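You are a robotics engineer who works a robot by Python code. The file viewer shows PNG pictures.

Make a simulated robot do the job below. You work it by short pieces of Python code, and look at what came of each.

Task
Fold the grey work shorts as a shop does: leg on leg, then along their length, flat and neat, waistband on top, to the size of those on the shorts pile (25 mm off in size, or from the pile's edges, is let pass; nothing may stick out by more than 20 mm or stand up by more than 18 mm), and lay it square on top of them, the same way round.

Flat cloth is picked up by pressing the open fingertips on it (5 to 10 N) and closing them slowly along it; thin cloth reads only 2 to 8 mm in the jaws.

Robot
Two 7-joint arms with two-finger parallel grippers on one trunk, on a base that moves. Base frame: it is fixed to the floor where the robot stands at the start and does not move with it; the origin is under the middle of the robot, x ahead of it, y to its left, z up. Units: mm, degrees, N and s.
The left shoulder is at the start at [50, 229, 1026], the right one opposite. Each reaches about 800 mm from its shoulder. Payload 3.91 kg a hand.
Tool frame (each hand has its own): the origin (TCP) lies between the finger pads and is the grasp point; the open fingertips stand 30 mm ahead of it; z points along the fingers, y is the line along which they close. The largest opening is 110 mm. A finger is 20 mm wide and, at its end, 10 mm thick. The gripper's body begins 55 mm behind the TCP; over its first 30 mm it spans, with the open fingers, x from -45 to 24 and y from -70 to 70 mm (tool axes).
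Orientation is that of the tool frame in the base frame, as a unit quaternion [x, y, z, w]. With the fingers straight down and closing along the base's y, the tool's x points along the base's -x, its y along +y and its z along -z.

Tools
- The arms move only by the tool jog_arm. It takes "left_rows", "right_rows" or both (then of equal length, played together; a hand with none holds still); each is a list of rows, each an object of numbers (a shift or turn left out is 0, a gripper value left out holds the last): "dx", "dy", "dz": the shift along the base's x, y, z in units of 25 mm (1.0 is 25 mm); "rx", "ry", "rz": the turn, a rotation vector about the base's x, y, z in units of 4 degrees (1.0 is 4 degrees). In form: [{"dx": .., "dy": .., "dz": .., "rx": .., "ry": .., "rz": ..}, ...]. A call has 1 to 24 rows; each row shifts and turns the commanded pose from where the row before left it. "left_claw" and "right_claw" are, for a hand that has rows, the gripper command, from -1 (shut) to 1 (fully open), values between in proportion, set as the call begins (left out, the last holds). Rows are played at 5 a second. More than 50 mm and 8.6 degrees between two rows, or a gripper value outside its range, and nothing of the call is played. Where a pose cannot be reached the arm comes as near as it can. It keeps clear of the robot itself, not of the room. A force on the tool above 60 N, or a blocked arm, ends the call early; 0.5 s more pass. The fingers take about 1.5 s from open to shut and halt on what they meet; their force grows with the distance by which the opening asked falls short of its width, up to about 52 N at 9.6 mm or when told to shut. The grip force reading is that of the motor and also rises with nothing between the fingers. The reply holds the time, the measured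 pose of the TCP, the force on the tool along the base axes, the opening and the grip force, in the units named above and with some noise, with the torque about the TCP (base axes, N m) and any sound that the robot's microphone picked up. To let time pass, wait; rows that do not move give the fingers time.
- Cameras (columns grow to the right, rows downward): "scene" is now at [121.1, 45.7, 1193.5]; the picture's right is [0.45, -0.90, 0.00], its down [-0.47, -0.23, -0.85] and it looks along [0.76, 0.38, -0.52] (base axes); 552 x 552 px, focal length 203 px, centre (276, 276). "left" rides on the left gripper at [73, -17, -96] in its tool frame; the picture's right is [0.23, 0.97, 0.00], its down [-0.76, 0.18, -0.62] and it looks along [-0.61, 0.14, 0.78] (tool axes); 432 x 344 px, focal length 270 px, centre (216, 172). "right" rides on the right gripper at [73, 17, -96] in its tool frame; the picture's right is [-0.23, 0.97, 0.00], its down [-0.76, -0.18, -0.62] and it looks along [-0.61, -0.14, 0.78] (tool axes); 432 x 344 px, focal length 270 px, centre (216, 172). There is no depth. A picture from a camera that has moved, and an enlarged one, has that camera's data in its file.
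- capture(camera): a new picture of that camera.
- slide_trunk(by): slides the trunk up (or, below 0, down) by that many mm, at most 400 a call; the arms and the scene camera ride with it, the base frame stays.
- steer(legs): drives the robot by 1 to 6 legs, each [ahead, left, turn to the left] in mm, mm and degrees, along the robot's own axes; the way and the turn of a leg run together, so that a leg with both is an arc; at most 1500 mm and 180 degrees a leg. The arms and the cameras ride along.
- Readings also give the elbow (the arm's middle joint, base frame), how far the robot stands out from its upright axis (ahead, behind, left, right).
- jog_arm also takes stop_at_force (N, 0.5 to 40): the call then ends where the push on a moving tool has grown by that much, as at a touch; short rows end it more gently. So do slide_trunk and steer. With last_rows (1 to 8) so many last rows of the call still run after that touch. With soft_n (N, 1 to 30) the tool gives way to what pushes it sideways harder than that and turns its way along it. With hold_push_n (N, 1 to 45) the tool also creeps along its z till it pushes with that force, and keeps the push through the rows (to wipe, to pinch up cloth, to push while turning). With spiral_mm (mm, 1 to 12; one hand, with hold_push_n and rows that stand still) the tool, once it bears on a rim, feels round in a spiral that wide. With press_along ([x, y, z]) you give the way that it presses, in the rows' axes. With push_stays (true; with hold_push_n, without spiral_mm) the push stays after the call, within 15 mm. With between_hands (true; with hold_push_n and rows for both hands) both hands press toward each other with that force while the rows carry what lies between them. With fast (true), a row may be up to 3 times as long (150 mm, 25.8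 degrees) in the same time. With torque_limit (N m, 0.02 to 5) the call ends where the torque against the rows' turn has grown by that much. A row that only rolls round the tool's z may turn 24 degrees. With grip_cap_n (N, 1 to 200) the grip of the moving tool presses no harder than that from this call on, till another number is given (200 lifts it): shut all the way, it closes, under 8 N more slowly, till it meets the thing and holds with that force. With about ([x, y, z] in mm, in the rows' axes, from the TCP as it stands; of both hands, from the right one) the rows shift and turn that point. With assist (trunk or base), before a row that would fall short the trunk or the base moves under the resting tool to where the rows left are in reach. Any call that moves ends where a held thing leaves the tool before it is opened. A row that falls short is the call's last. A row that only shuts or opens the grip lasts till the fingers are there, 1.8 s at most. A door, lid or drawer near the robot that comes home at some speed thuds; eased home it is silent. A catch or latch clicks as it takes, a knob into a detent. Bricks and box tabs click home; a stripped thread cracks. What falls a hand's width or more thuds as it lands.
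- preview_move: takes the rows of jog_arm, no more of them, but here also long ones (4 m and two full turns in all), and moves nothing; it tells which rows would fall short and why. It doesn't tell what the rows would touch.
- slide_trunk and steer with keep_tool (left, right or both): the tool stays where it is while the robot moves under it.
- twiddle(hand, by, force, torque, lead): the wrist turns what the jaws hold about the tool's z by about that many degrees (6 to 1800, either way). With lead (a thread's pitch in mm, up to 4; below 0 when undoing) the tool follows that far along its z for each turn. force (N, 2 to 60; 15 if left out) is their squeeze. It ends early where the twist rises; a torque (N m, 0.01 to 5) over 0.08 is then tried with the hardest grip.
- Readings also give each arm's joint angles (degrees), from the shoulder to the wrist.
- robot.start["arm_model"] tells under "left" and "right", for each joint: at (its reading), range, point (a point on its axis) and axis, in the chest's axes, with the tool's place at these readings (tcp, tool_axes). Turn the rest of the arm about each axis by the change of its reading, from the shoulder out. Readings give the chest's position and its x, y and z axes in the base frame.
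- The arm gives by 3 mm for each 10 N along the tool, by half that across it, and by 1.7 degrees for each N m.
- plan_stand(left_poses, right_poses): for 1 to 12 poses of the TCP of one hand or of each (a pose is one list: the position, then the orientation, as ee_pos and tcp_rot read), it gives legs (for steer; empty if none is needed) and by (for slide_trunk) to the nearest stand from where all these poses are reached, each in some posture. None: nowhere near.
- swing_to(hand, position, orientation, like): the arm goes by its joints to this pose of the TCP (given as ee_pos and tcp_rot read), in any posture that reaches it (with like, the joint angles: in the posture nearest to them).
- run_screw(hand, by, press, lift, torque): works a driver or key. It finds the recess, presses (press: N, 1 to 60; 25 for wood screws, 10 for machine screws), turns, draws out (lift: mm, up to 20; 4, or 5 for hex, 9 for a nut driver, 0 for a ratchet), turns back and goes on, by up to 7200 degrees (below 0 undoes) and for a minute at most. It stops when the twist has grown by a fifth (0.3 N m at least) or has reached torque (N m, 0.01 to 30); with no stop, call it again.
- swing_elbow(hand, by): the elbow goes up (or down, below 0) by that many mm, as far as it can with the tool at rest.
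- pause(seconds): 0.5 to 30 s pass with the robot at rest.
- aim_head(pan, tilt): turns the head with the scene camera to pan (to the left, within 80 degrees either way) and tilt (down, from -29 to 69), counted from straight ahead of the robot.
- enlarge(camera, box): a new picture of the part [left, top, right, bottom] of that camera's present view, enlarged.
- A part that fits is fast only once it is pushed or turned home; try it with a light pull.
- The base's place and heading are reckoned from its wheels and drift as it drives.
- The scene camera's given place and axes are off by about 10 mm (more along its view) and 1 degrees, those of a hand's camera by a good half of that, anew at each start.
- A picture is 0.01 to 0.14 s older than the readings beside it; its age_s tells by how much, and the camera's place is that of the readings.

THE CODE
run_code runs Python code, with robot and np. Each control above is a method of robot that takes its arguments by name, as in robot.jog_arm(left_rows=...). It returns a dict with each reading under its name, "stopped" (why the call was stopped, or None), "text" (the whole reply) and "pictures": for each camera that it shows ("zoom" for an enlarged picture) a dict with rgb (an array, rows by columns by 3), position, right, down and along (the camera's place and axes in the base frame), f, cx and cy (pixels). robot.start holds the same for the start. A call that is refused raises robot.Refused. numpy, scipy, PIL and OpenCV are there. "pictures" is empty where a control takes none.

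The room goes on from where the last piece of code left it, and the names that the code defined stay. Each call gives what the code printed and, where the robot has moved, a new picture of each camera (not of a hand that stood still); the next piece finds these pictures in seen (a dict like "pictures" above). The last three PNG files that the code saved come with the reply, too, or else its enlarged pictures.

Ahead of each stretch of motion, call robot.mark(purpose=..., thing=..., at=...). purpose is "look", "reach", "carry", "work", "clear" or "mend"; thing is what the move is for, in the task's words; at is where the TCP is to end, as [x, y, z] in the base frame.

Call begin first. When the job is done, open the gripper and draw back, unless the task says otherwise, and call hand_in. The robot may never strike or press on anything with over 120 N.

Request:
begin()

```text
The code runs in /workdir/runs/start0.
time: 0.0
left_ee_pos: [325.8, 356.5, 1130.4]
left_tcp_rot: [-0.002, 1.0, -0.001, -0.002]
left_contact_force: [0.0, 0.0, 0.0]
left_moment: [0.0, 0.0, 0.0]
left_opening: 110.0
left_grasp_force: 0.1
left_joint angles: [5.7, 135.4, 17.3, 99.8, 139.8, -100.5, 19.8]
left_elbow: [47.0, 441.9, 1251.9]
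right_ee_pos: [457.0, 37.3, 1089.3]
right_tcp_rot: [-0.003, 1.0, -0.002, 0.001]
right_contact_force: [0.0, 0.0, 0.0]
right_moment: [0.0, 0.0, 0.0]
right_opening: 110.0
right_grasp_force: 0.1
right_joint angles: [130.3, -0.8, -105.1, 59.9, -48.0, 98.5, -122.1]
right_elbow: [290.0, -205.0, 1222.0]
trunk travel left (down, up): [-246.0, 257.0]
robot x, y, heading: [-1.6, -0.2, -0.0]
stands out: [510.0, 300.0, 510.0, 300.0]
chest position: [-0.1, -0.0, 1026.2]
chest axes: [[1.0, 0.0, 0.0], [0.0, 1.0, 0.0], [0.0, 0.0, 1.0]]
head pan, tilt: [26.4, 31.6]
at 0 s; pictures: scene, right, left
```

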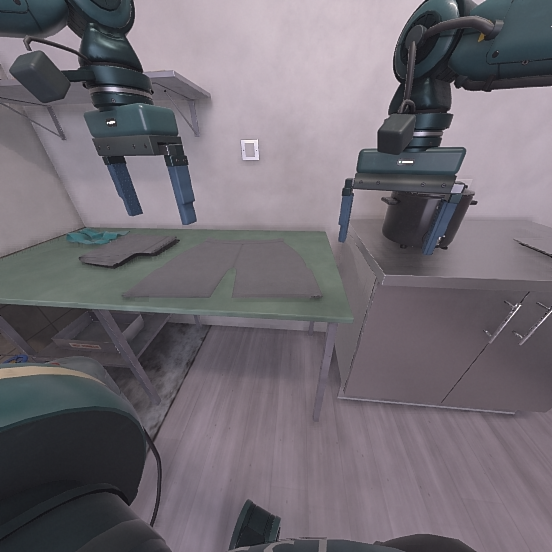

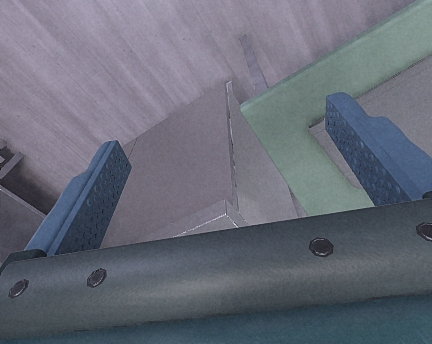

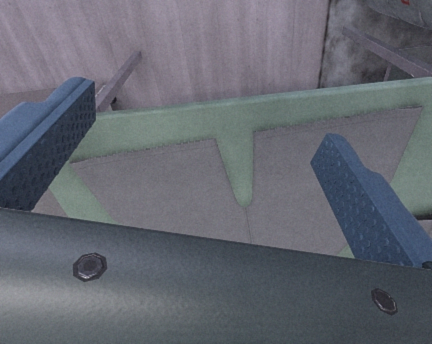

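```python
print(robot.start.keys())
for k,v in robot.start['pictures'].items():
    print(k,{a:(np.round(b,3) if a!='rgb' else b.shape) for a,b in v.items()})
print(robot.start['arm_model'])
r=robot.enlarge(camera='scene',box=[40,190,200,320]); z1=r['pictures']['zoom']
print({a:(np.round(b,3) if a!='rgb' else b.shape) for a,b in z1.items()})
r=robot.enlarge(camera='scene',box=[100,190,370,340]); z2=r['pictures']['zoom']
print({a:(np.round(b,3) if a!='rgb' else b.shape) for a,b in z2.items()})
```

```text
dict_keys(['stopped', 'text', 'time', 'left_ee_pos', 'left_tcp_rot', 'left_contact_force', 'left_moment', 'left_opening', 'left_grasp_force', 'left_joint angles', 'left_elbow', 'right_ee_pos', 'right_tcp_rot', 'right_contact_force', 'right_moment', 'right_opening', 'right_grasp_force', 'right_joint angles', 'right_elbow', 'trunk travel left (down, up)', 'robot x, y, heading', 'stands out', 'chest position', 'chest axes', 'head pan, tilt', 'pictures', 'arm_model'])
scene {'position': array([ 121.1,   45.7, 1193.5]), 'right': array([ 0.445, -0.895,  0.   ]), 'down': array([-0.47 , -0.234, -0.851]), 'along': array([ 0.762,  0.379, -0.525]), 'f': np.float64(203.0), 'cx': np.float64(276.0), 'cy': np.float64(276.0), 'age_s': np.float64(0.108), 'rgb': (552, 552, 3)}
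right {'position': array([ 384.3,   53.3, 1184.5]), 'right': array([ 0.22 ,  0.976, -0.004]), 'down': array([ 0.762, -0.17 ,  0.625]), 'along': array([ 0.609, -0.14 , -0.781]), 'f': np.float64(269.5), 'cx': np.float64(216.0), 'cy': np.float64(172.0), 'age_s': np.float64(0.104), 'rgb': (344, 432, 3)}
left {'position': array([ 251.4,  338.7, 1226.3]), 'right': array([-0.231,  0.973, -0.001]), 'down': array([0.763, 0.182, 0.62 ]), 'along': array([ 0.603,  0.143, -0.785]), 'f': np.float64(269.5), 'cx': np.float64(216.0), 'cy': np.float64(172.0), 'age_s': np.float64(0.095), 'rgb': (344, 432, 3)}
{'left': {'at': [5.72, 135.41, 17.34, 99.77, 139.81, -100.47, 19.76], 'range': [[-66.0, 170.0], [-23.0, 147.0], [-147.0, 147.0], [2.0, 144.0], [-164.0, 164.0], [-115.0, 115.0], [-172.0, 172.0]], 'point': [[50.0, 164.6, 0.0], [50.0, 229.0, 0.0], [43.4, 294.3, 65.9], [46.6, 442.4, 225.7], [137.4, 424.0, 257.9], [326.6, 357.0, 294.3], [326.4, 356.9, 239.3]], 'axis': [[0.0, -1.0, 0.0], [0.995, 0.0, 0.0996], [0.0709, -0.702, -0.7087], [0.3633, 0.6798, -0.6371], [-0.9275, 0.3283, -0.1786], [-0.3341, -0.9425, 0.0028], [0.0039, 0.0016, 1.0]], 'slides': [False, False, False, False, False, False, False], 'tcp': [325.9, 356.7, 104.3], 'tool_axes': [[-1.0, -0.0043, 0.0039], [-0.0043, 1.0, -0.0016], [-0.0039, -0.0016, -1.0]]}, 'right': {'at': [130.31, -0.82, -105.09, 59.89, -48.05, 98.49, -122.09], 'range': [[-66.0, 170.0], [-23.0, 147.0], [-147.0, 147.0], [2.0, 144.0], [-164.0, 164.0], [-115.0, 115.0], [-172.0, 172.0]], 'point': [[50.0, -164.6, 0.0], [50.0, -229.0, 0.0], [120.9, -227.7, 60.2], [289.5, -205.3, 196.4], [351.0, -133.8, 223.6], [456.9, 38.0, 253.2], [456.9, 37.8, 198.2]], 'axis': [[0.0, -1.0, 0.0], [0.6469, 0.0, -0.7625], [0.7625, 0.0143, 0.6469], [-0.6275, 0.2603, 0.7338], [0.5191,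 0.8423, 0.1451], [-0.8511, 0.525, -0.003], [0.0011, -0.0038, -1.0]], 'slides': [False, False, False, False, False, False, False], 'tcp': [457.1, 37.3, 63.2], 'tool_axes': [[-1.0, -0.0073, -0.0011], [-0.0073, 1.0, -0.0038], [0.0011, -0.0038, -1.0]]}}
{'position': array([ 121.1,   45.7, 1193.5]), 'right': array([ 0.445, -0.895,  0.   ]), 'down': array([-0.47 , -0.234, -0.851]), 'along': array([ 0.762,  0.379, -0.525]), 'f': np.float64(700.4), 'cx': np.float64(814.2), 'cy': np.float64(348.4), 'age_s': np.float64(0.108), 'rgb': (552, 552, 3)}
{'position': array([ 121.1,   45.7, 1193.5]), 'right': array([ 0.445, -0.895,  0.   ]), 'down': array([-0.47 , -0.234, -0.851]), 'along': array([ 0.762,  0.379, -0.525]), 'f': np.float64(415.0), 'cx': np.float64(359.8), 'cy': np.float64(298.5), 'age_s': np.float64(0.108), 'rgb': (552, 552, 3)}
at 0 s; pictures: 002_zoom.png, 003_zoom.png
```

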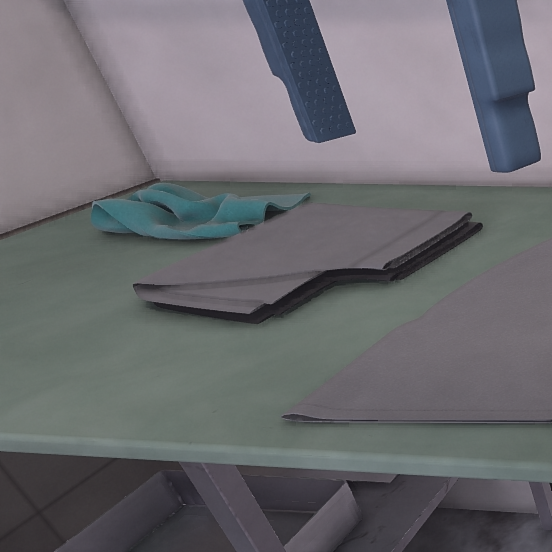

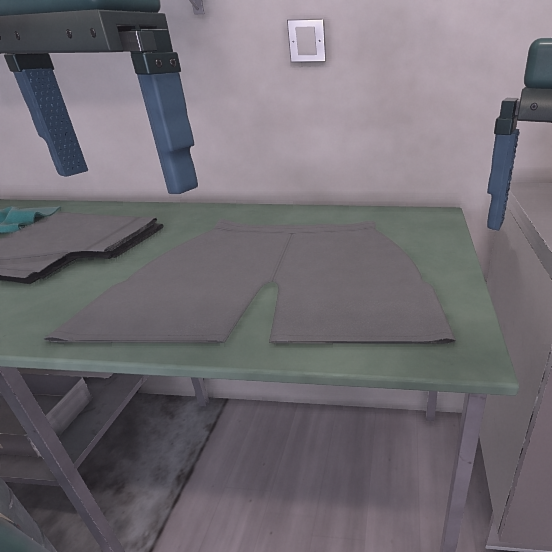

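```python
import cv2
from PIL import Image
np.set_printoptions(suppress=True,precision=1,linewidth=150)
def ray(p,u,v):
    d=np.array(p['along'])+np.array(p['right'])*(u-p['cx'])/p['f']+np.array(p['down'])*(v-p['cy'])/p['f']
    return np.array(p['position'],float),d/np.linalg.norm(d)
def hit(p,u,v,z):
    o,d=ray(p,u,v); return o+d*(z-o[2])/d[2]
def tri(*obs):
    A=np.zeros((3,3));b=np.zeros(3);R=[]
    for p,u,v in obs:
        o,d=ray(p,u,v);M=np.eye(3)-np.outer(d,d);A+=M;b+=M@o;R.append((o,M))
    x=np.linalg.solve(A,b)
    return x,[round(float(np.linalg.norm(M@(x-o))),1) for o,M in R]
def proj(p,X):
    d=np.array(X,float)-np.array(p['position']); z=d@np.array(p['along'])
    return np.stack([p['cx']+p['f']*(d@np.array(p['right']))/z,p['cy']+p['f']*(d@np.array(p['down']))/z],-1)
P0=robot.start['pictures']
L=P0['left']
for a,b in [((46,339),(423,108)),((224,341),(255,130)),((272,342),(215,138)),((455,341),(70,162)),((272,282),(245,208))]:
    print(tri((z2,*a),(L,*b)))
print(tri((z2,455,341),(P0['right'],308,127)))
print(tri((z2,518,389),(P0['right'],241,106)))
r=robot.enlarge(camera='scene',box=[70,220,190,280]); z3=r['pictures']['zoom']
r=robot.enlarge(camera='scene',box=[190,220,310,320]); z4=r['pictures']['zoom']
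```

```text
(array([368.6, 730.9, 792. ]), [4.1, 4.1])
(array([473.8, 458. , 805.2]), [7.2, 7.2])
(array([508. , 393.3, 801.8]), [6.6, 6.6])
(array([610.1, 138.1, 820.5]), [5.6, 5.6])
(array([660.4, 501. , 806.3]), [1.6, 1.6])
(array([605.6, 137.9, 831.2]), [3.4, 3.4])
(array([556.6,  44.4, 820.6]), [5.7, 5.7])
at 0 s; pictures: 004_zoom.png, 005_zoom.png
```

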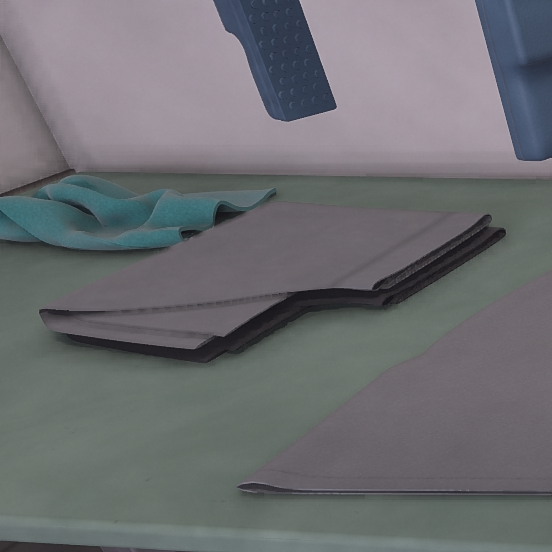

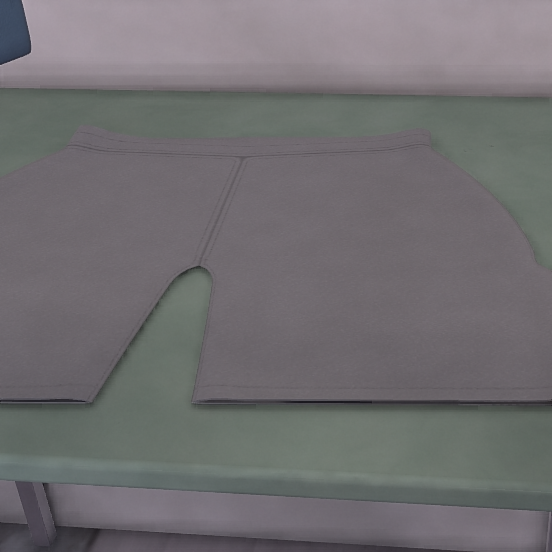

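```python
def topview(p,z,x0,x1,y0,y1,s=1.0,grid=100,frame=None,gain=1.0):
    # image up = +x, image left = +y (in frame)
    H=int((x1-x0)*s);W=int((y1-y0)*s)
    xs=x1-(np.arange(H)+.5)/s; ys=y1-(np.arange(W)+.5)/s
    X,Y=np.meshgrid(xs,ys,indexing='ij')
    if frame is not None:
        ox,oy,th=frame;c,sn=np.cos(np.radians(th)),np.sin(np.radians(th))
        X,Y=ox+c*X-sn*Y,oy+sn*X+c*Y
    Q=np.stack([X,Y,np.full_like(X,z)],-1)
    uv=proj(p,Q).astype(np.float32)
    dep=(Q-np.array(p['position']))@np.array(p['along'])
    uv[dep<=0]=-10
    im=cv2.remap(np.ascontiguousarray(p['rgb']),uv[...,0]-.5,uv[...,1]-.5,cv2.INTER_CUBIC)
    im=np.clip(im.astype(float)*gain,0,255).astype(np.uint8)
    if grid:
        ov=im.copy()
        for gx in range(int(np.ceil(x0/grid))*grid,int(x1)+1,grid):
            r_=int((x1-gx)*s);cv2.line(ov,(0,r_),(W,r_),(255,255,0),1);cv2.putText(im,str(gx),(2,r_-2),0,.35,(255,255,0),1);cv2.putText(ov,str(gx),(2,r_-2),0,.35,(255,255,0),1)
        for gy in range(int(np.ceil(y0/grid))*grid,int(y1)+1,grid):
            c_=int((y1-gy)*s);cv2.line(ov,(c_,0),(c_,H),(255,255,0),1);cv2.putText(im,str(gy),(c_+2,10),0,.35,(255,255,0),1);cv2.putText(ov,str(gy),(c_+2,10),0,.35,(255,255,0),1)
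        im=cv2.addWeighted(im,.75,ov,.25,0)
    return im
def save(im,n): Image.fromarray(im).save(n)
r=robot.enlarge(camera='scene',box=[0,180,380,360]); z5=r['pictures']['zoom']
save(topview(z5,805,100,1400,-100,1500,0.6,gain=1.3),'top.png')
for q in [(46,339),(224,341),(272,342),(455,341),(272,282),(219,224),(376,224),(518,389),(463,207),(0,356)]:
    print(q,hit(z2,*q,805))
for q in [(40,311),(197,349),(290,293),(374,290),(490,214),(277,203)]:
    print(q,hit(z3,*q,830))
```

```text
(46, 339) [363.9 706.2 805. ]
(224, 341) [482.1 457.2 805. ]
(272, 342) [512.7 389.9 805. ]
(455, 341) [639.4 140.7 805. ]
(272, 282) [664.7 503.  805. ]
(219, 224) [847.8 802.8 805. ]
(376, 224) [1023.7  448.9  805. ]
(518, 389) [574.8  38.4 805. ]
(463, 207) [1246.9  285.3  805. ]
(0, 356) [309.2 724.5 805. ]
(40, 311) [ 423.3 1077.5  830. ]
(197, 349) [443.6 882.7 830. ]
(290, 293) [543.  918.5 830. ]
(374, 290) [580.9 856.3 830. ]
(490, 214) [764.3 919.4 830. ]
(277, 203) [ 682.8 1160.   830. ]
at 0 s; pictures: top.png
```

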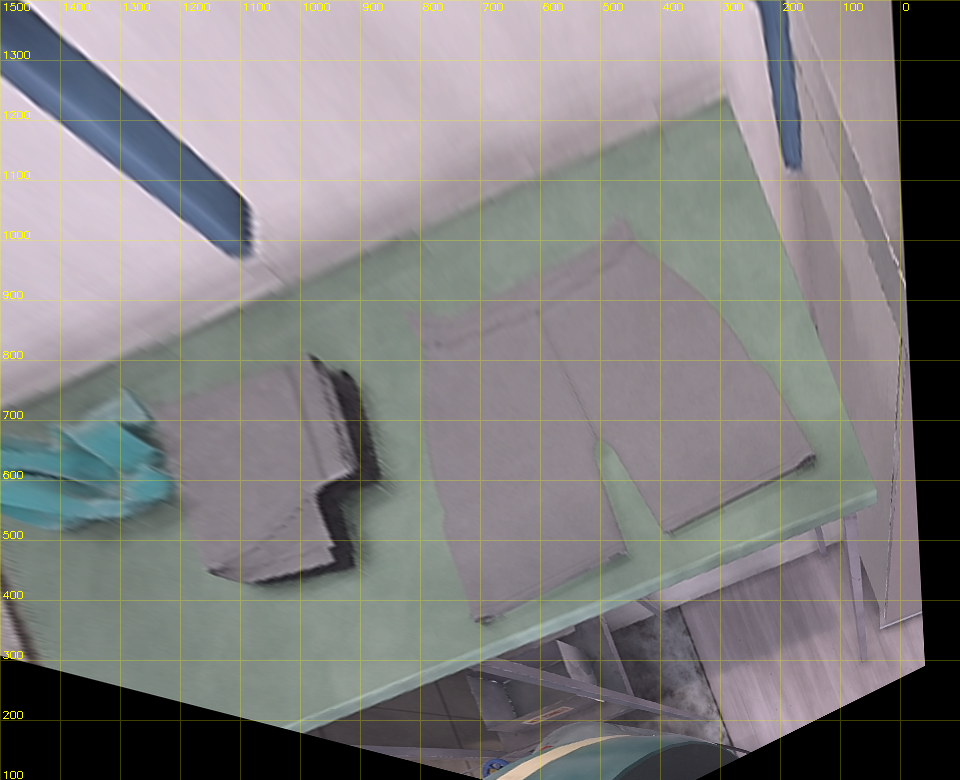

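```python
from scipy.spatial.transform import Rotation as Rot
r=robot.enlarge(camera='scene',box=[0,260,230,490]); z6=r['pictures']['zoom']
S=P0['scene']
save(topview(S,0,-400,1500,-600,1600,0.4,gain=1.3,grid=200),'floor.png')
save(np.clip(z6['rgb']*1.6,0,255).astype(np.uint8),'under.png')
def quat(yaw,tilt=0):
    # fingers down, closing along y; tilt>0: fingertips point ahead; then yaw
    return (Rot.from_euler('z',yaw,degrees=True)*Rot.from_euler('y',-tilt,degrees=True)*Rot.from_quat([0,1,0,0])).as_quat().tolist()
for t in (0,20,40):
    print(t,robot.plan_stand(left_poses=[[850,780,835]+quat(26,t)],right_poses=[[1000,460,835]+quat(26,t)])['text'])
```

```text
0 legs: None
by: None
20 legs: None
by: None
40 legs: [[300.0, 375.0, 0.0], [0.0, 0.0, 15.0]]
by: 0.0
at 0 s; pictures: scene, floor.png, under.png
```

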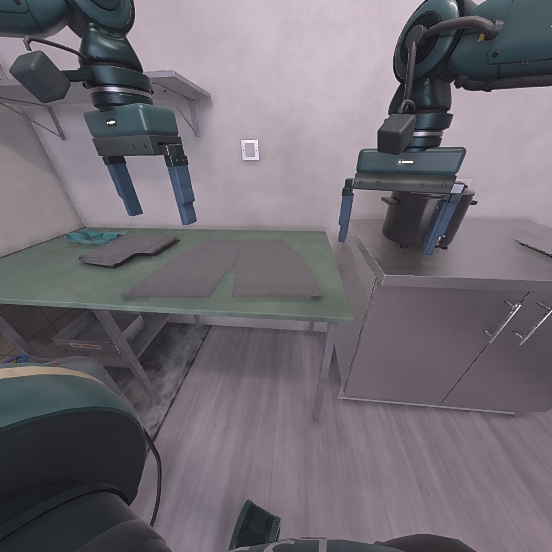

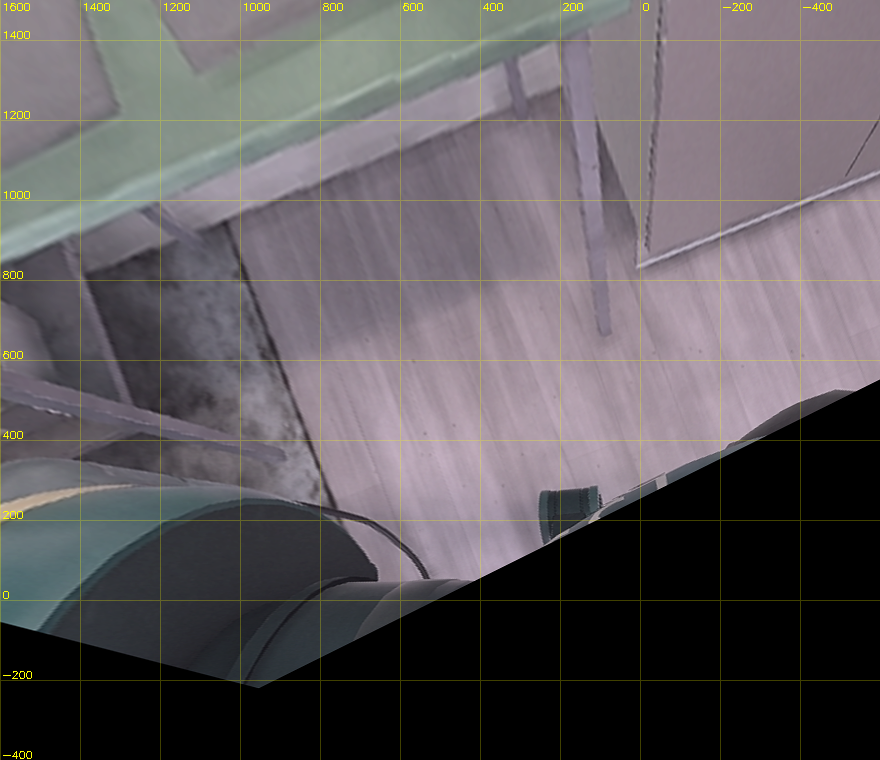

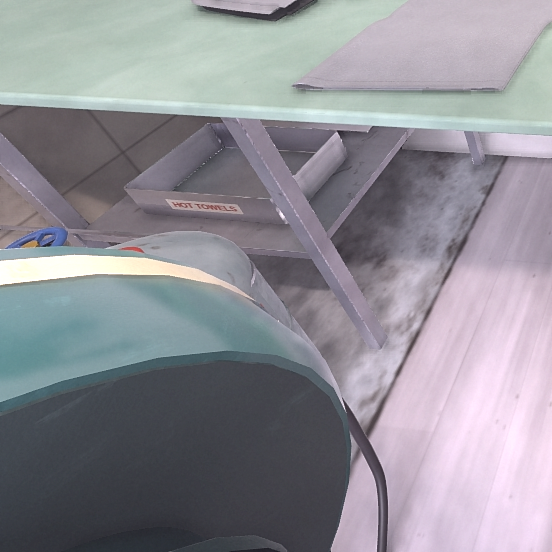

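```python
robot.mark(purpose="look",thing="grey work shorts and the table's edge",at=[326,356,1130])
r=robot.aim_head(pan=0,tilt=55)
print(r['text'])
```

```text
time: 1.3
left_ee_pos: [325.8, 356.5, 1130.4]
left_tcp_rot: [-0.002, 1.0, -0.001, -0.002]
left_contact_force: [0.0, 0.0, 0.0]
left_moment: [0.0, 0.0, 0.0]
left_opening: 110.0
left_grasp_force: 0.0
left_joint angles: [5.7, 135.4, 17.3, 99.8, 139.8, -100.5, 19.8]
left_elbow: [47.0, 441.9, 1251.9]
right_ee_pos: [457.0, 37.3, 1089.3]
right_tcp_rot: [-0.003, 1.0, -0.002, 0.001]
right_contact_force: [0.1, -0.2, 0.1]
right_moment: [0.03, 0.01, 0.0]
right_opening: 110.0
right_grasp_force: 0.0
right_joint angles: [130.3, -0.8, -105.1, 59.9, -48.0, 98.5, -122.1]
right_elbow: [290.0, -205.0, 1222.0]
trunk travel left (down, up): [-246.0, 257.0]
robot x, y, heading: [-1.6, -0.2, -0.0]
stands out: [510.0, 300.0, 510.0, 300.0]
chest position: [-0.1, -0.0, 1026.2]
chest axes: [[1.0, 0.0, 0.0], [0.0, 1.0, 0.0], [0.0, 0.0, 1.0]]
head pan, tilt: [-0.1, 54.9]
at 1 s; pictures: scene
```

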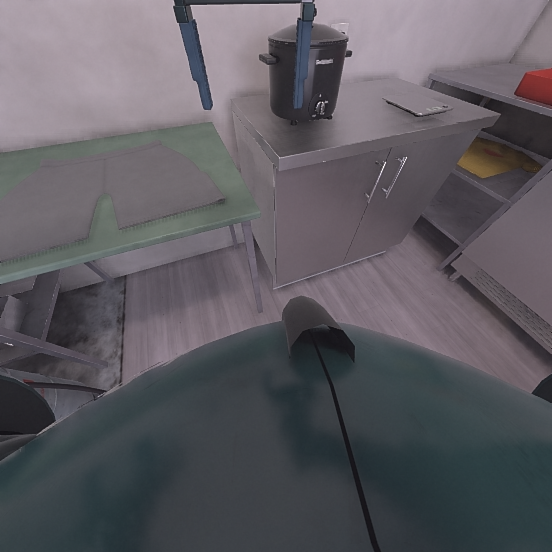

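```python
AM=robot.start['arm_model']
def fk(hand,q,full=False):
    m=AM[hand];R=np.eye(3);t=np.zeros(3);pts=[]
    for i in range(7):
        a=np.array(m['axis'][i]);a=a/np.linalg.norm(a);p=np.array(m['point'][i])
        pts.append(R@p+t)
        Ri=Rot.from_rotvec(a*np.radians(q[i]-m['at'][i])).as_matrix()
        t=t+R@(p-Ri@p);R=R@Ri
    P=R@np.array(m['tcp'])+t;T=R@np.array(m['tool_axes']).T
    return (P,T,pts) if full else (P,T)
for h in ('left','right'):
    print(fk(h,AM[h]['at']))
    for e in (2,10,20,30):
        q=list(AM[h]['at']);q[3]=e;p=fk(h,q,True)[2];print(e,np.linalg.norm(p[5]-p[1]))
S2=seen['scene']
print({a:np.round(b,3) for a,b in S2.items() if a!='rgb'})
def T2B(u,v,th=21.2):
    c,s=np.cos(np.radians(th)),np.sin(np.radians(th));return [c*u-s*v,s*u+c*v]
def B2T(x,y,th=21.2):
    c,s=np.cos(np.radians(th)),np.sin(np.radians(th));return [c*x+s*y,-s*x+c*y]
import time
for u in (950,1000,1050,1100):
    t0=time.time()
    r=robot.plan_stand(left_poses=[T2B(u,440)+[835]+quat(21,0)],right_poses=[T2B(u,40)+[835]+quat(21,0)])
    print(u,r['text'].replace('\n',' '),time.time()-t0)
```

```text
(array([325.9, 356.7, 104.3]), array([[-1., -0., -0.],
       [-0.,  1., -0.],
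       [ 0., -0., -1.]]))
2 610.590724652383
10 611.1504367653654
20 607.6651969170321
30 599.5565194924151
(array([457.1,  37.3,  63.2]), array([[-1., -0.,  0.],
       [-0.,  1., -0.],
       [-0., -0., -1.]]))
2 610.6710873592069
10 611.2298345115144
20 607.7428296702849
30 599.6317788378643
{'position': array([ 110.1,   -0.1, 1155.7]), 'right': array([-0., -1.,  0.]), 'down': array([-0.8,  0. , -0.6]), 'along': array([ 0.6, -0. , -0.8]), 'f': np.float64(203.0), 'cx': np.float64(276.0), 'cy': np.float64(276.0), 'age_s': np.float64(0.089)}
950 legs: [[300.0, 375.0, 0.0], [0.0, 0.0, 15.0]] by: 0.0 0.28226566314697266
1000 legs: [[300.0, 375.0, 0.0], [0.0, 0.0, 15.0]] by: 0.0 0.2659947872161865
1050 legs: None by: None 0.2528417110443115
1100 legs: None by: None 0.24892640113830566
at 1 s; pictures: scene
```

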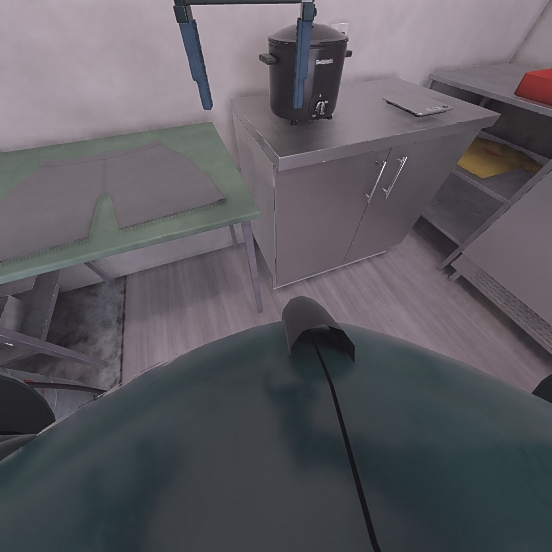

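```python
def stand(**k):
    r=robot.plan_stand(**k)
    if not r.get('legs') : return r['text'].replace('\n',' ')
    x=y=th=0
    for a,l,t in r['legs']:
        c,s=np.cos(np.radians(th)),np.sin(np.radians(th));x+=c*a-s*l;y+=s*a+c*l;th+=t
    return np.round(B2T(x,y)).tolist(),th,r['by']
for v in (0,200,400,700):
  for u in (900,1000,1050,1100,1150,1200):
    print(u,v,'L',stand(left_poses=[T2B(u,v)+[835]+quat(21,0)]),'R',stand(right_poses=[T2B(u,v)+[835]+quat(21,0)]))
for q in [(228,200),(119,230),(88,240),(160,142),(40,162),(106,193),(262,212),(213,123),(0,283)]:
    X=hit(S2,*q,805);print(q,X,np.round(B2T(*X[:2])))
print(np.round(B2T(*hit(S2,260,312,0)[:2])),np.round(B2T(*hit(S2,105,367,0)[:2])))
```

```text
900 0 L ([307.0, -39.0], 0.0, 0.0) R ([388.0, 171.0], 15.0, 0.0)
1000 0 L ([307.0, -39.0], -30.0, 0.0) R ([334.0, 31.0], 60.0, 0.0)
1050 0 L ([334.0, 31.0], -60.0, 0.0) R ([334.0, 31.0], 90.0, 0.0)
1100 0 L ([388.0, 171.0], -60.0, -100.0) R ([361.0, 101.0], 90.0, -100.0)
1150 0 L ([388.0, 171.0], -60.0, -100.0) R ([361.0, 101.0], 90.0, -100.0)
1200 0 L legs: None by: None R legs: None by: None
900 200 L ([307.0, -39.0], 0.0, 0.0) R ([415.0, 241.0], 15.0, 0.0)
1000 200 L ([334.0, 31.0], -15.0, 0.0) R ([291.0, 128.0], 90.0, 0.0)
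1050 200 L ([361.0, 101.0], -30.0, -100.0) R ([361.0, 101.0], 90.0, -100.0)
1100 200 L ([388.0, 171.0], -60.0, -100.0) R ([361.0, 101.0], 90.0, -100.0)
1150 200 L ([388.0, 171.0], -60.0, -100.0) R legs: None by: None
1200 200 L legs: None by: None R legs: None by: None
900 400 L ([291.0, 128.0], 0.0, 0.0) R ([291.0, 128.0], 90.0, 0.0)
1000 400 L ([318.0, 198.0], -30.0, 0.0) R ([318.0, 198.0], 90.0, 0.0)
1050 400 L ([318.0, 198.0], -30.0, 0.0) R ([318.0, 198.0], 90.0, 0.0)
1100 400 L ([388.0, 171.0], -60.0, -100.0) R legs: None by: None
1150 400 L legs: None by: None R legs: None by: None
1200 400 L legs: None by: None R legs: None by: None
900 700 L ([415.0, 241.0], 15.0, 0.0) R legs: None by: None
1000 700 L ([415.0, 241.0], 15.0, 0.0) R legs: None by: None
1050 700 L legs: None by: None R legs: None by: None
1100 700 L legs: None by: None R legs: None by: None
1150 700 L legs: None by: None R legs: None by: None
1200 700 L legs: None by: None R legs: None by: None
(228, 200) [622.1 136.5 805. ] [629. -98.]
(119, 230) [497.8 393.3 805. ] [606. 187.]
(88, 240) [462.9 452.5 805. ] [595. 254.]
(160, 142) [1000.4  454.5  805. ] [1097.   62.]
(40, 162) [842.5 820.7 805. ] [1082.  460.]
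(106, 193) [657.  502.2 805. ] [794. 231.]
(262, 212) [568.1  37.1 805. ] [ 543. -171.]
(213, 123) [1193.8  280.4  805. ] [1214. -170.]
(0, 283) [339.4 568.3 805. ] [522. 407.]
[ 641. -143.] [639. 722.]
at 1 s; pictures: scene
```

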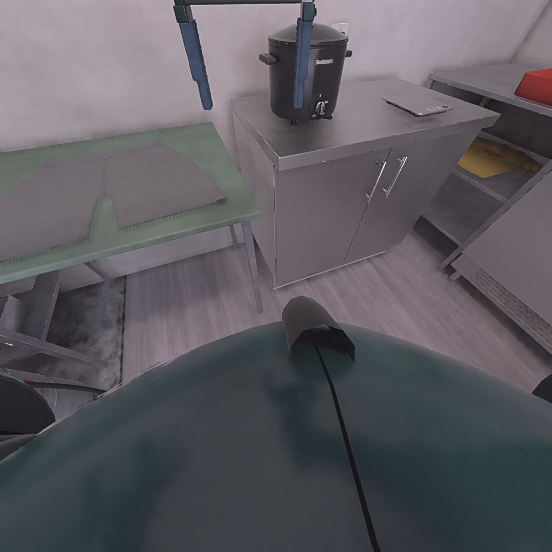

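```python
np.set_printoptions(suppress=True,precision=3,linewidth=150)
ST=dict(robot.start); ST.update({k:v for k,v in r.items() if k.startswith('left_') or k.startswith('right_')})
def mkrow(p0,R0,p1,R1):
    d=(np.array(p1,float)-np.array(p0,float))/25; w=np.degrees((R1*R0.inv()).as_rotvec())/4
    return dict(dx=float(d[0]),dy=float(d[1]),dz=float(d[2]),rx=float(w[0]),ry=float(w[1]),rz=float(w[2]))
def cur(h): return np.array(ST[h+'_ee_pos'],float),Rot.from_quat(ST[h+'_tcp_rot'])
def rows_of(h,poses):
    p,R=cur(h);out=[]
    for p1,R1 in poses:
        out.append(mkrow(p,R,p1,R1));p,R=p1,R1
    return out
def O(yaw=0,tilt=0,roll=0):
    # fingers down closing along y; tilt>0 tips ahead (about closing axis); roll>0 tips to the left; then yaw
    return Rot.from_euler('z',yaw,degrees=True)*Rot.from_euler('x',roll,degrees=True)*Rot.from_euler('y',-tilt,degrees=True)*Rot.from_quat([0,1,0,0])
poses=[([400,-50,900],O())]+[([x,-50,835],O()) for x in range(380,100,-20)]
r=robot.preview_move(right_rows=rows_of('right',poses));print(r['text'])
poses=[([400,0,900],O(-90,0))]+[([x,0,835],O(-90,45)) for x in range(380,60,-20)]
r=robot.preview_move(right_rows=rows_of('right',poses));print(r['text'])
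print(r.keys())
```

```text
right hand would fall short: row 10, 11, 12, 13, 14, 15 (row 10: the arm would meet the robot's body; short by 20.0 mm and 0.0 degrees; no clear posture reaches the last pose from here; it does with the base -100.0 mm ahead and 0.0 to the left and the trunk moved by 150.0; with assist the robot looks for a place from which the rows are in reach)
right hand would fall short: row 12, 13, 14, 15, 16, 17 (row 12: the arm would meet the robot's body; short by 19.0 mm and 0.0 degrees; no clear posture reaches the last pose from here; it does with the base -100.0 mm ahead and 0.0 to the left and the trunk moved by 150.0; with assist the robot looks for a place from which the rows are in reach)
dict_keys(['stopped', 'text', 'right hand would fall short', 'pictures'])
at 1 s; pictures: scene
```

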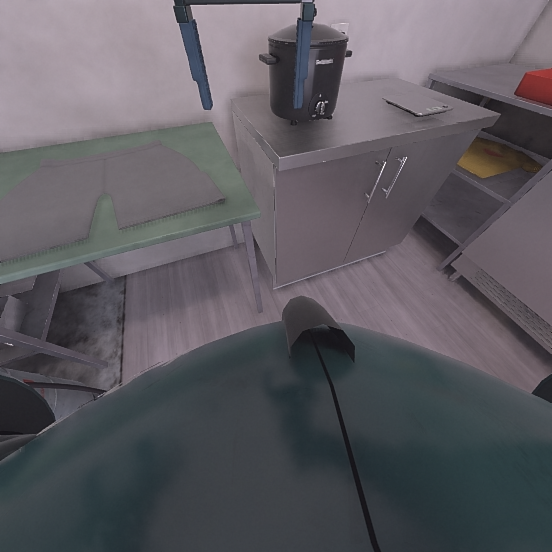

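```python
import re
def firstbad(r):
    m=re.search(r'\(row (\d+): ([^;]*)',r['text'])
    return (int(m.group(1)),m.group(2)) if m else None
for z in (900,835,780,700,620):
  for y in (0,-120):
    xs=list(range(260,40,-10))
    poses=[([380,y,z+60],O(0,-30))]+[([x,y,z],O(0,-60)) for x in xs]
    r=robot.preview_move(right_rows=rows_of('right',poses));fb=firstbad(r)
    print(z,y,fb, (xs[fb[0]-2] if fb and fb[0]>1 else None))
```

```text
900 0 (13, "the arm would meet the robot's body") 150
900 -120 (13, "the arm would meet the robot's body") 150
835 0 (15, "the arm would meet the robot's body") 130
835 -120 (15, "the arm would meet the robot's body") 130
780 0 (15, "the arm would meet the robot's body") 130
780 -120 (15, "the arm would meet the robot's body") 130
700 0 (15, "the arm would meet the robot's body") 130
700 -120 (15, "the arm would meet the robot's body") 130
620 0 (9, "the arm would meet the robot's body") 190
620 -120 (9, "the arm would meet the robot's body") 190
at 1 s; pictures: scene
```

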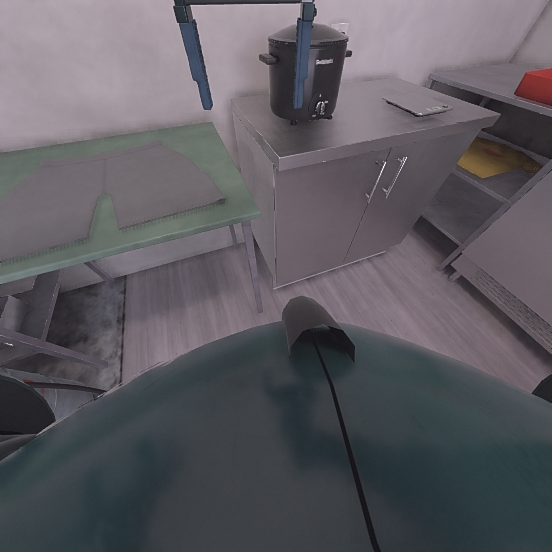

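```python
r=robot.enlarge(camera='left',box=[40,50,432,260]); zl=r['pictures']['zoom']
r=robot.enlarge(camera='right',box=[220,0,432,220]); zr=r['pictures']['zoom']
for z in (790,805,820):
    print(z,[np.round(B2T(*hit(L,*q,z)[:2])).tolist() for q in [(100,113),(260,97),(430,80)]],[np.round(B2T(*hit(P0['right'],*q,z)[:2])).tolist() for q in [(241,106),(420,0)]],
      [np.round(B2T(*hit(z2,*q,z)[:2])).tolist() for q in [(518,389),(0,358)]])
# reach previews in the robot's frame
for a in (240,270,300):
  for o,n in ((O(0,0),'0'),(O(0,-20),'-20'),(O(30,0),'y30'),(O(0,-20,-30),'-20,roll')):
    ls=list(range(-200,400,25))
    poses=[([380,-150,950],o)]+[([a,l,850],o) for l in ls][:23]
    r=robot.preview_move(right_rows=rows_of('right',poses));fb=firstbad(r)
    print(a,n,fb,(ls[fb[0]-2] if fb and fb[0]>1 else None))
```

```text
790 [[540.0, -7.0], [548.0, 273.0], [557.0, 548.0]] [[551.0, -160.0], [553.0, 96.0]] [[566.0, -179.0], [562.0, 582.0]]
805 [[533.0, 1.0], [542.0, 272.0], [550.0, 537.0]] [[544.0, -157.0], [546.0, 89.0]] [[550.0, -172.0], [546.0, 560.0]]
820 [[527.0, 9.0], [535.0, 270.0], [543.0, 526.0]] [[537.0, -155.0], [539.0, 82.0]] [[534.0, -165.0], [530.0, 538.0]]
240 0 (2, 'joint 4 at its end (1 is at the shoulder)') -200
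240 -20 (19, 'joint 2 at its end (1 is at the shoulder)') 225
240 y30 (2, 'joint 4 at its end (1 is at the shoulder)') -200
240 -20,roll (16, 'joint 2, 6 at its end (1 is at the shoulder)') 150
270 0 (2, 'joint 4 at its end (1 is at the shoulder)') -200
270 -20 (19, 'joint 2 at its end (1 is at the shoulder)') 225
270 y30 (2, 'joint 4 at its end (1 is at the shoulder)') -200
270 -20,roll (16, 'joint 2, 6 at its end (1 is at the shoulder)') 150
300 0 (19, 'joint 2 at its end (1 is at the shoulder)') 225
300 -20 (19, 'joint 2 at its end (1 is at the shoulder)') 225
300 y30 (19, 'joint 2 at its end (1 is at the shoulder)') 225
300 -20,roll (15, 'joint 2, 6 at its end (1 is at the shoulder)') 125
at 1 s; pictures: scene, 082_zoom.png, 083_zoom.png
```

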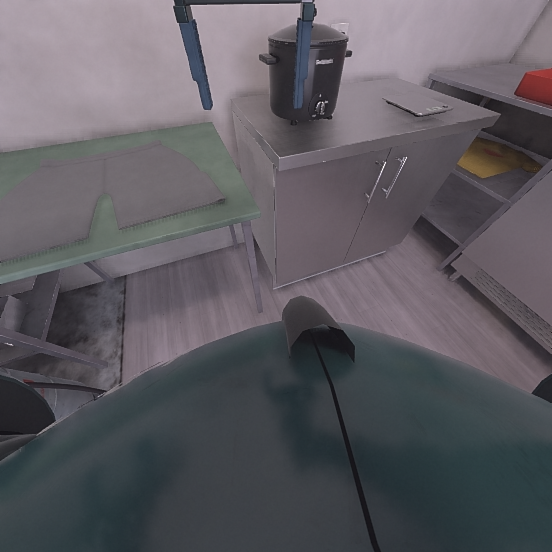

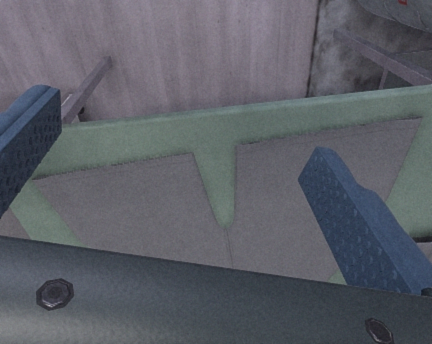

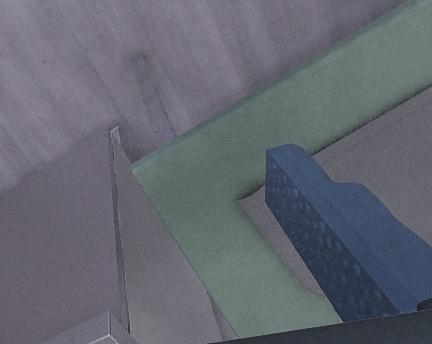

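```python
from scipy.spatial.transform import Slerp
from scipy.interpolate import PchipInterpolator, CubicSpline
def upd(r):
    for k,v in r.items():
        if k not in('pictures','text'): ST[k]=v
    return r
def brief(r,hands=('left','right')):
    print('t',r.get('time'),'stopped',r.get('stopped'),'base',r.get('robot x, y, heading'),'chest z',(r.get('chest position') or [0,0,0])[2])
    for h in hands:
        print(' ',h,r[h+'_ee_pos'],r[h+'_tcp_rot'],'F',r[h+'_contact_force'],'M',r[h+'_moment'],'open',r[h+'_opening'],'gf',r[h+'_grasp_force'],'q',r[h+'_joint angles'])
    ex=[l for l in r['text'].split('\n') if not re.match(r'(time|left_|right_|trunk travel|robot x|stands out|chest |head pan)',l)]
    if ex: print('  >>',ex)
def path(h,way,n,ease=True,start=None):
    # way: list of (pos,Rot); smooth curve through them, n rows
    p,R=start if start is not None else cur(h)
    Ps=np.array([p]+[np.array(w[0],float) for w in way]);Rs=Rot.concatenate([R]+[w[1] for w in way])
    seg=np.maximum(np.linalg.norm(np.diff(Ps,axis=0),axis=1),[np.degrees((Rs[i+1]*Rs[i].inv()).magnitude())*5 for i in range(len(way))])+1e-3
    k=np.r_[0,np.cumsum(seg)]/seg.sum();k[-1]=1
    s=np.arange(1,n+1)/n
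    if ease: s=0.5*s+0.5*(1-np.cos(np.pi*s))/2
    s=np.clip(s,0,1)
    f=PchipInterpolator(k,Ps) ; sl=Slerp(k,Rs)
    return [(f(x),sl(x)) for x in s]
def chk(rows):
    return max(np.linalg.norm([r['dx'],r['dy'],r['dz']])*25 for r in rows),max(np.linalg.norm([r['rx'],r['ry'],r['rz']])*4 for r in rows)
rows=rows_of('right',path('right',[([265,-205,975],O(8,-20))],11))
print(chk(rows));print(robot.preview_move(right_rows=rows)['text'])
robot.mark(purpose="reach",thing="hem corner of the grey work shorts",at=[265,-205,975])
r=upd(robot.jog_arm(right_rows=rows,right_claw=0.15));brief(r);print(r['stands out'])
```

```text
(np.float64(38.435590104920635), np.float64(2.5065391142305433))
every row is in reach
t 4.0 stopped None base [-1.6, -0.2, -0.0] chest z 1026.0
  left [325.8, 356.6, 1130.3] [-0.002, 1.0, -0.001, -0.002] F [0.1, 0.1, 0.2] M [0.0, 0.01, 0.01] open 110.0 gf 0.0 q [5.7, 135.4, 17.4, 99.7, 139.8, -100.5, 19.8]
  right [264.9, -205.6, 974.6] [-0.07, 0.982, -0.011, -0.175] F [0.3, 0.4, -0.2] M [-0.05, 0.04, 0.01] open 63.4 gf 0.1 q [132.7, 53.8, -110.7, 126.8, -44.3, 97.8, -119.4]
  >> ["right joints allow a turn about the tool's z of: [310.0, -60.0]"]
[380.0, 300.0, 510.0, 540.0]
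at 4 s; pictures: scene, right
```

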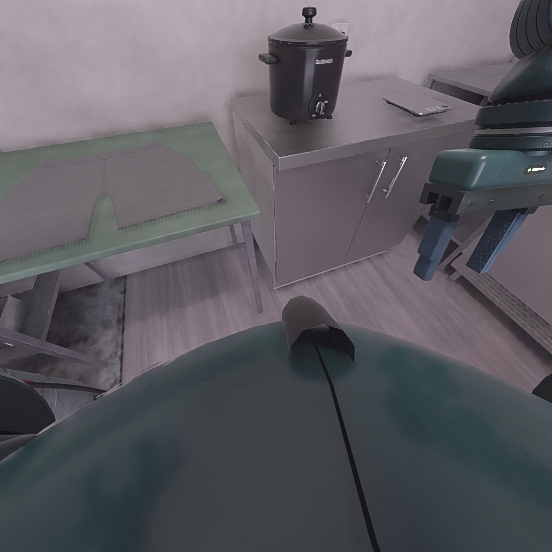

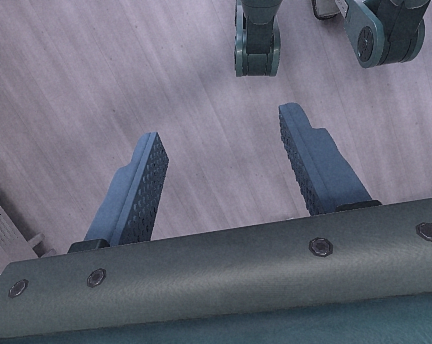

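```python
Rc=seen['right'];print({a:np.round(b,3) for a,b in Rc.items() if a!='rgb'})
for z in (0,100,200,300,400,500,600):
    print(z,[np.round(hit(Rc,*q,z)[:2]).tolist() for q in [(236,76),(277,76),(363,68),(415,60),(315,15)]],[np.round(hit(S,*q,z)[:2]).tolist() for q in [(248,500),(280,517)]])
print(tri((Rc,415,60),(S,248,500)),tri((Rc,363,68),(S,280,517)))
r=robot.enlarge(camera='right',box=[216,0,432,120])
```

```text
{'position': array([ 228. , -194.6, 1089.4]), 'right': array([ 0.074,  0.994, -0.076]), 'down': array([ 0.946, -0.046,  0.321]), 'along': array([ 0.316, -0.096, -0.944]), 'f': np.float64(269.5), 'cx': np.float64(216.0), 'cy': np.float64(172.0), 'age_s': np.float64(0.11)}
0 [[212.0, -200.0], [224.0, -47.0], [219.0, 261.0], [206.0, 437.0], [32.0, 84.0]] [[270.0, 245.0], [287.0, 111.0]]
100 [[213.0, -200.0], [224.0, -60.0], [220.0, 220.0], [208.0, 379.0], [50.0, 58.0]] [[257.0, 228.0], [273.0, 106.0]]
200 [[215.0, -199.0], [224.0, -74.0], [221.0, 178.0], [210.0, 321.0], [68.0, 33.0]] [[245.0, 212.0], [259.0, 100.0]]
300 [[216.0, -199.0], [225.0, -88.0], [222.0, 136.0], [212.0, 263.0], [86.0, 7.0]] [[232.0, 195.0], [245.0, 95.0]]
400 [[218.0, -198.0], [225.0, -101.0], [222.0, 94.0], [214.0, 205.0], [104.0, -18.0]] [[220.0, 178.0], [231.0, 89.0]]
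500 [[219.0, -198.0], [226.0, -115.0], [223.0, 52.0], [216.0, 147.0], [122.0, -44.0]] [[208.0, 162.0], [217.0, 84.0]]
600 [[221.0, -197.0], [226.0, -128.0], [224.0, 10.0], [218.0, 89.0], [140.0, -69.0]] [[195.0, 145.0], [204.0, 78.0]]
(array([213.806, 168.507, 462.347]), [1.6, 1.6]) (array([225.493,  86.789, 420.599]), [3.2, 3.2])
at 4 s; pictures: 100_zoom.png
```

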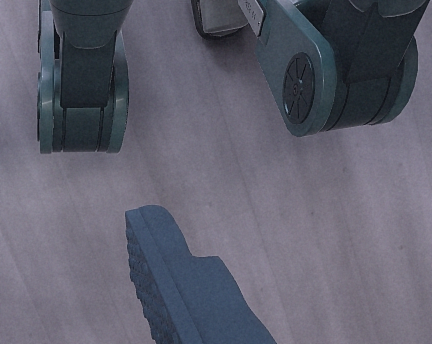

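```python
robot.mark(purpose="reach",thing="grey work shorts",at=[542,140,975])
r=upd(robot.steer(legs=[[258,157,26]]));brief(r)
r=upd(robot.aim_head(pan=12,tilt=38));print(r['stands out'],B2T(*r['robot x, y, heading'][:2]))
```

```text
t 6.3 stopped None base [220.4, 207.3, 25.1] chest z 1025.6
  left [366.0, 669.3, 1130.2] [-0.22, 0.976, -0.001, -0.002] F [0.2, -0.1, -0.1] M [0.01, 0.02, 0.0] open 110.0 gf 0.1 q [5.7, 135.4, 17.4, 99.7, 139.8, -100.5, 19.8]
  right [549.2, 134.5, 974.8] [-0.281, 0.943, -0.049, -0.168] F [-0.1, 0.1, -0.5] M [-0.03, 0.01, 0.0] open 63.4 gf 0.1 q [132.7, 53.7, -110.7, 126.7, -44.2, 97.8, -119.4]
[380.0, 300.0, 510.0, 530.0] [np.float64(280.87328613431407), np.float64(113.83311089534409)]
at 7 s; pictures: scene, right, left
```

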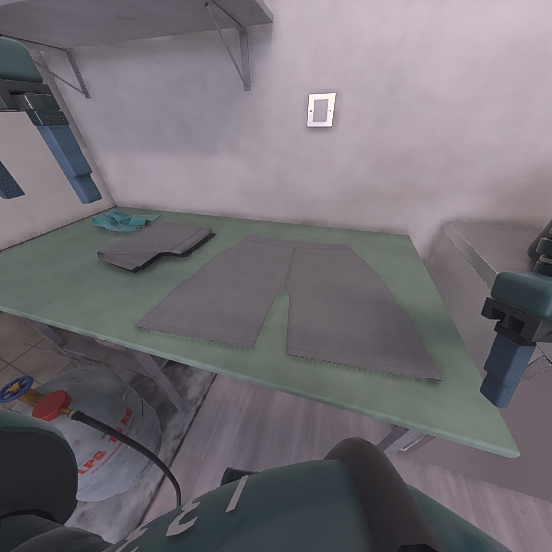

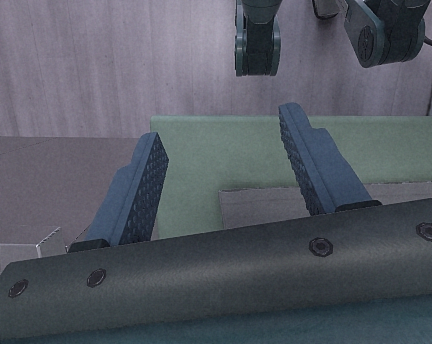

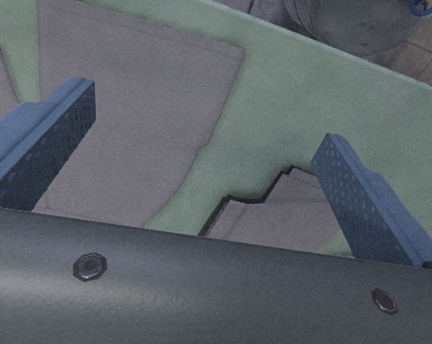

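```python
S3,R3,L3=seen['scene'],seen['right'],seen['left']
def zoom(cam,box): return robot.enlarge(camera=cam,box=box)['pictures']['zoom']
def br(im,g=1.5,lo=0): return np.clip((im.astype(float)-lo)*g,0,255).astype(np.uint8)
zp=zoom('scene',[90,190,220,300]); zpl=zoom('left',[190,150,350,262]); zs=zoom('scene',[125,215,455,400])
save(cv2.resize(br(zp['rgb'],2.0,30),None,fx=1.7,fy=1.7,interpolation=cv2.INTER_CUBIC),'pile.png')
save(cv2.resize(br(zpl['rgb'],2.0,20),None,fx=2,fy=2,interpolation=cv2.INTER_CUBIC),'pilel.png')
save(cv2.resize(br(zs['rgb'],1.8,30),None,fx=2,fy=2,interpolation=cv2.INTER_CUBIC),'shorts.png')
```

```text
at 7 s; pictures: pile.png, pilel.png, shorts.png
```

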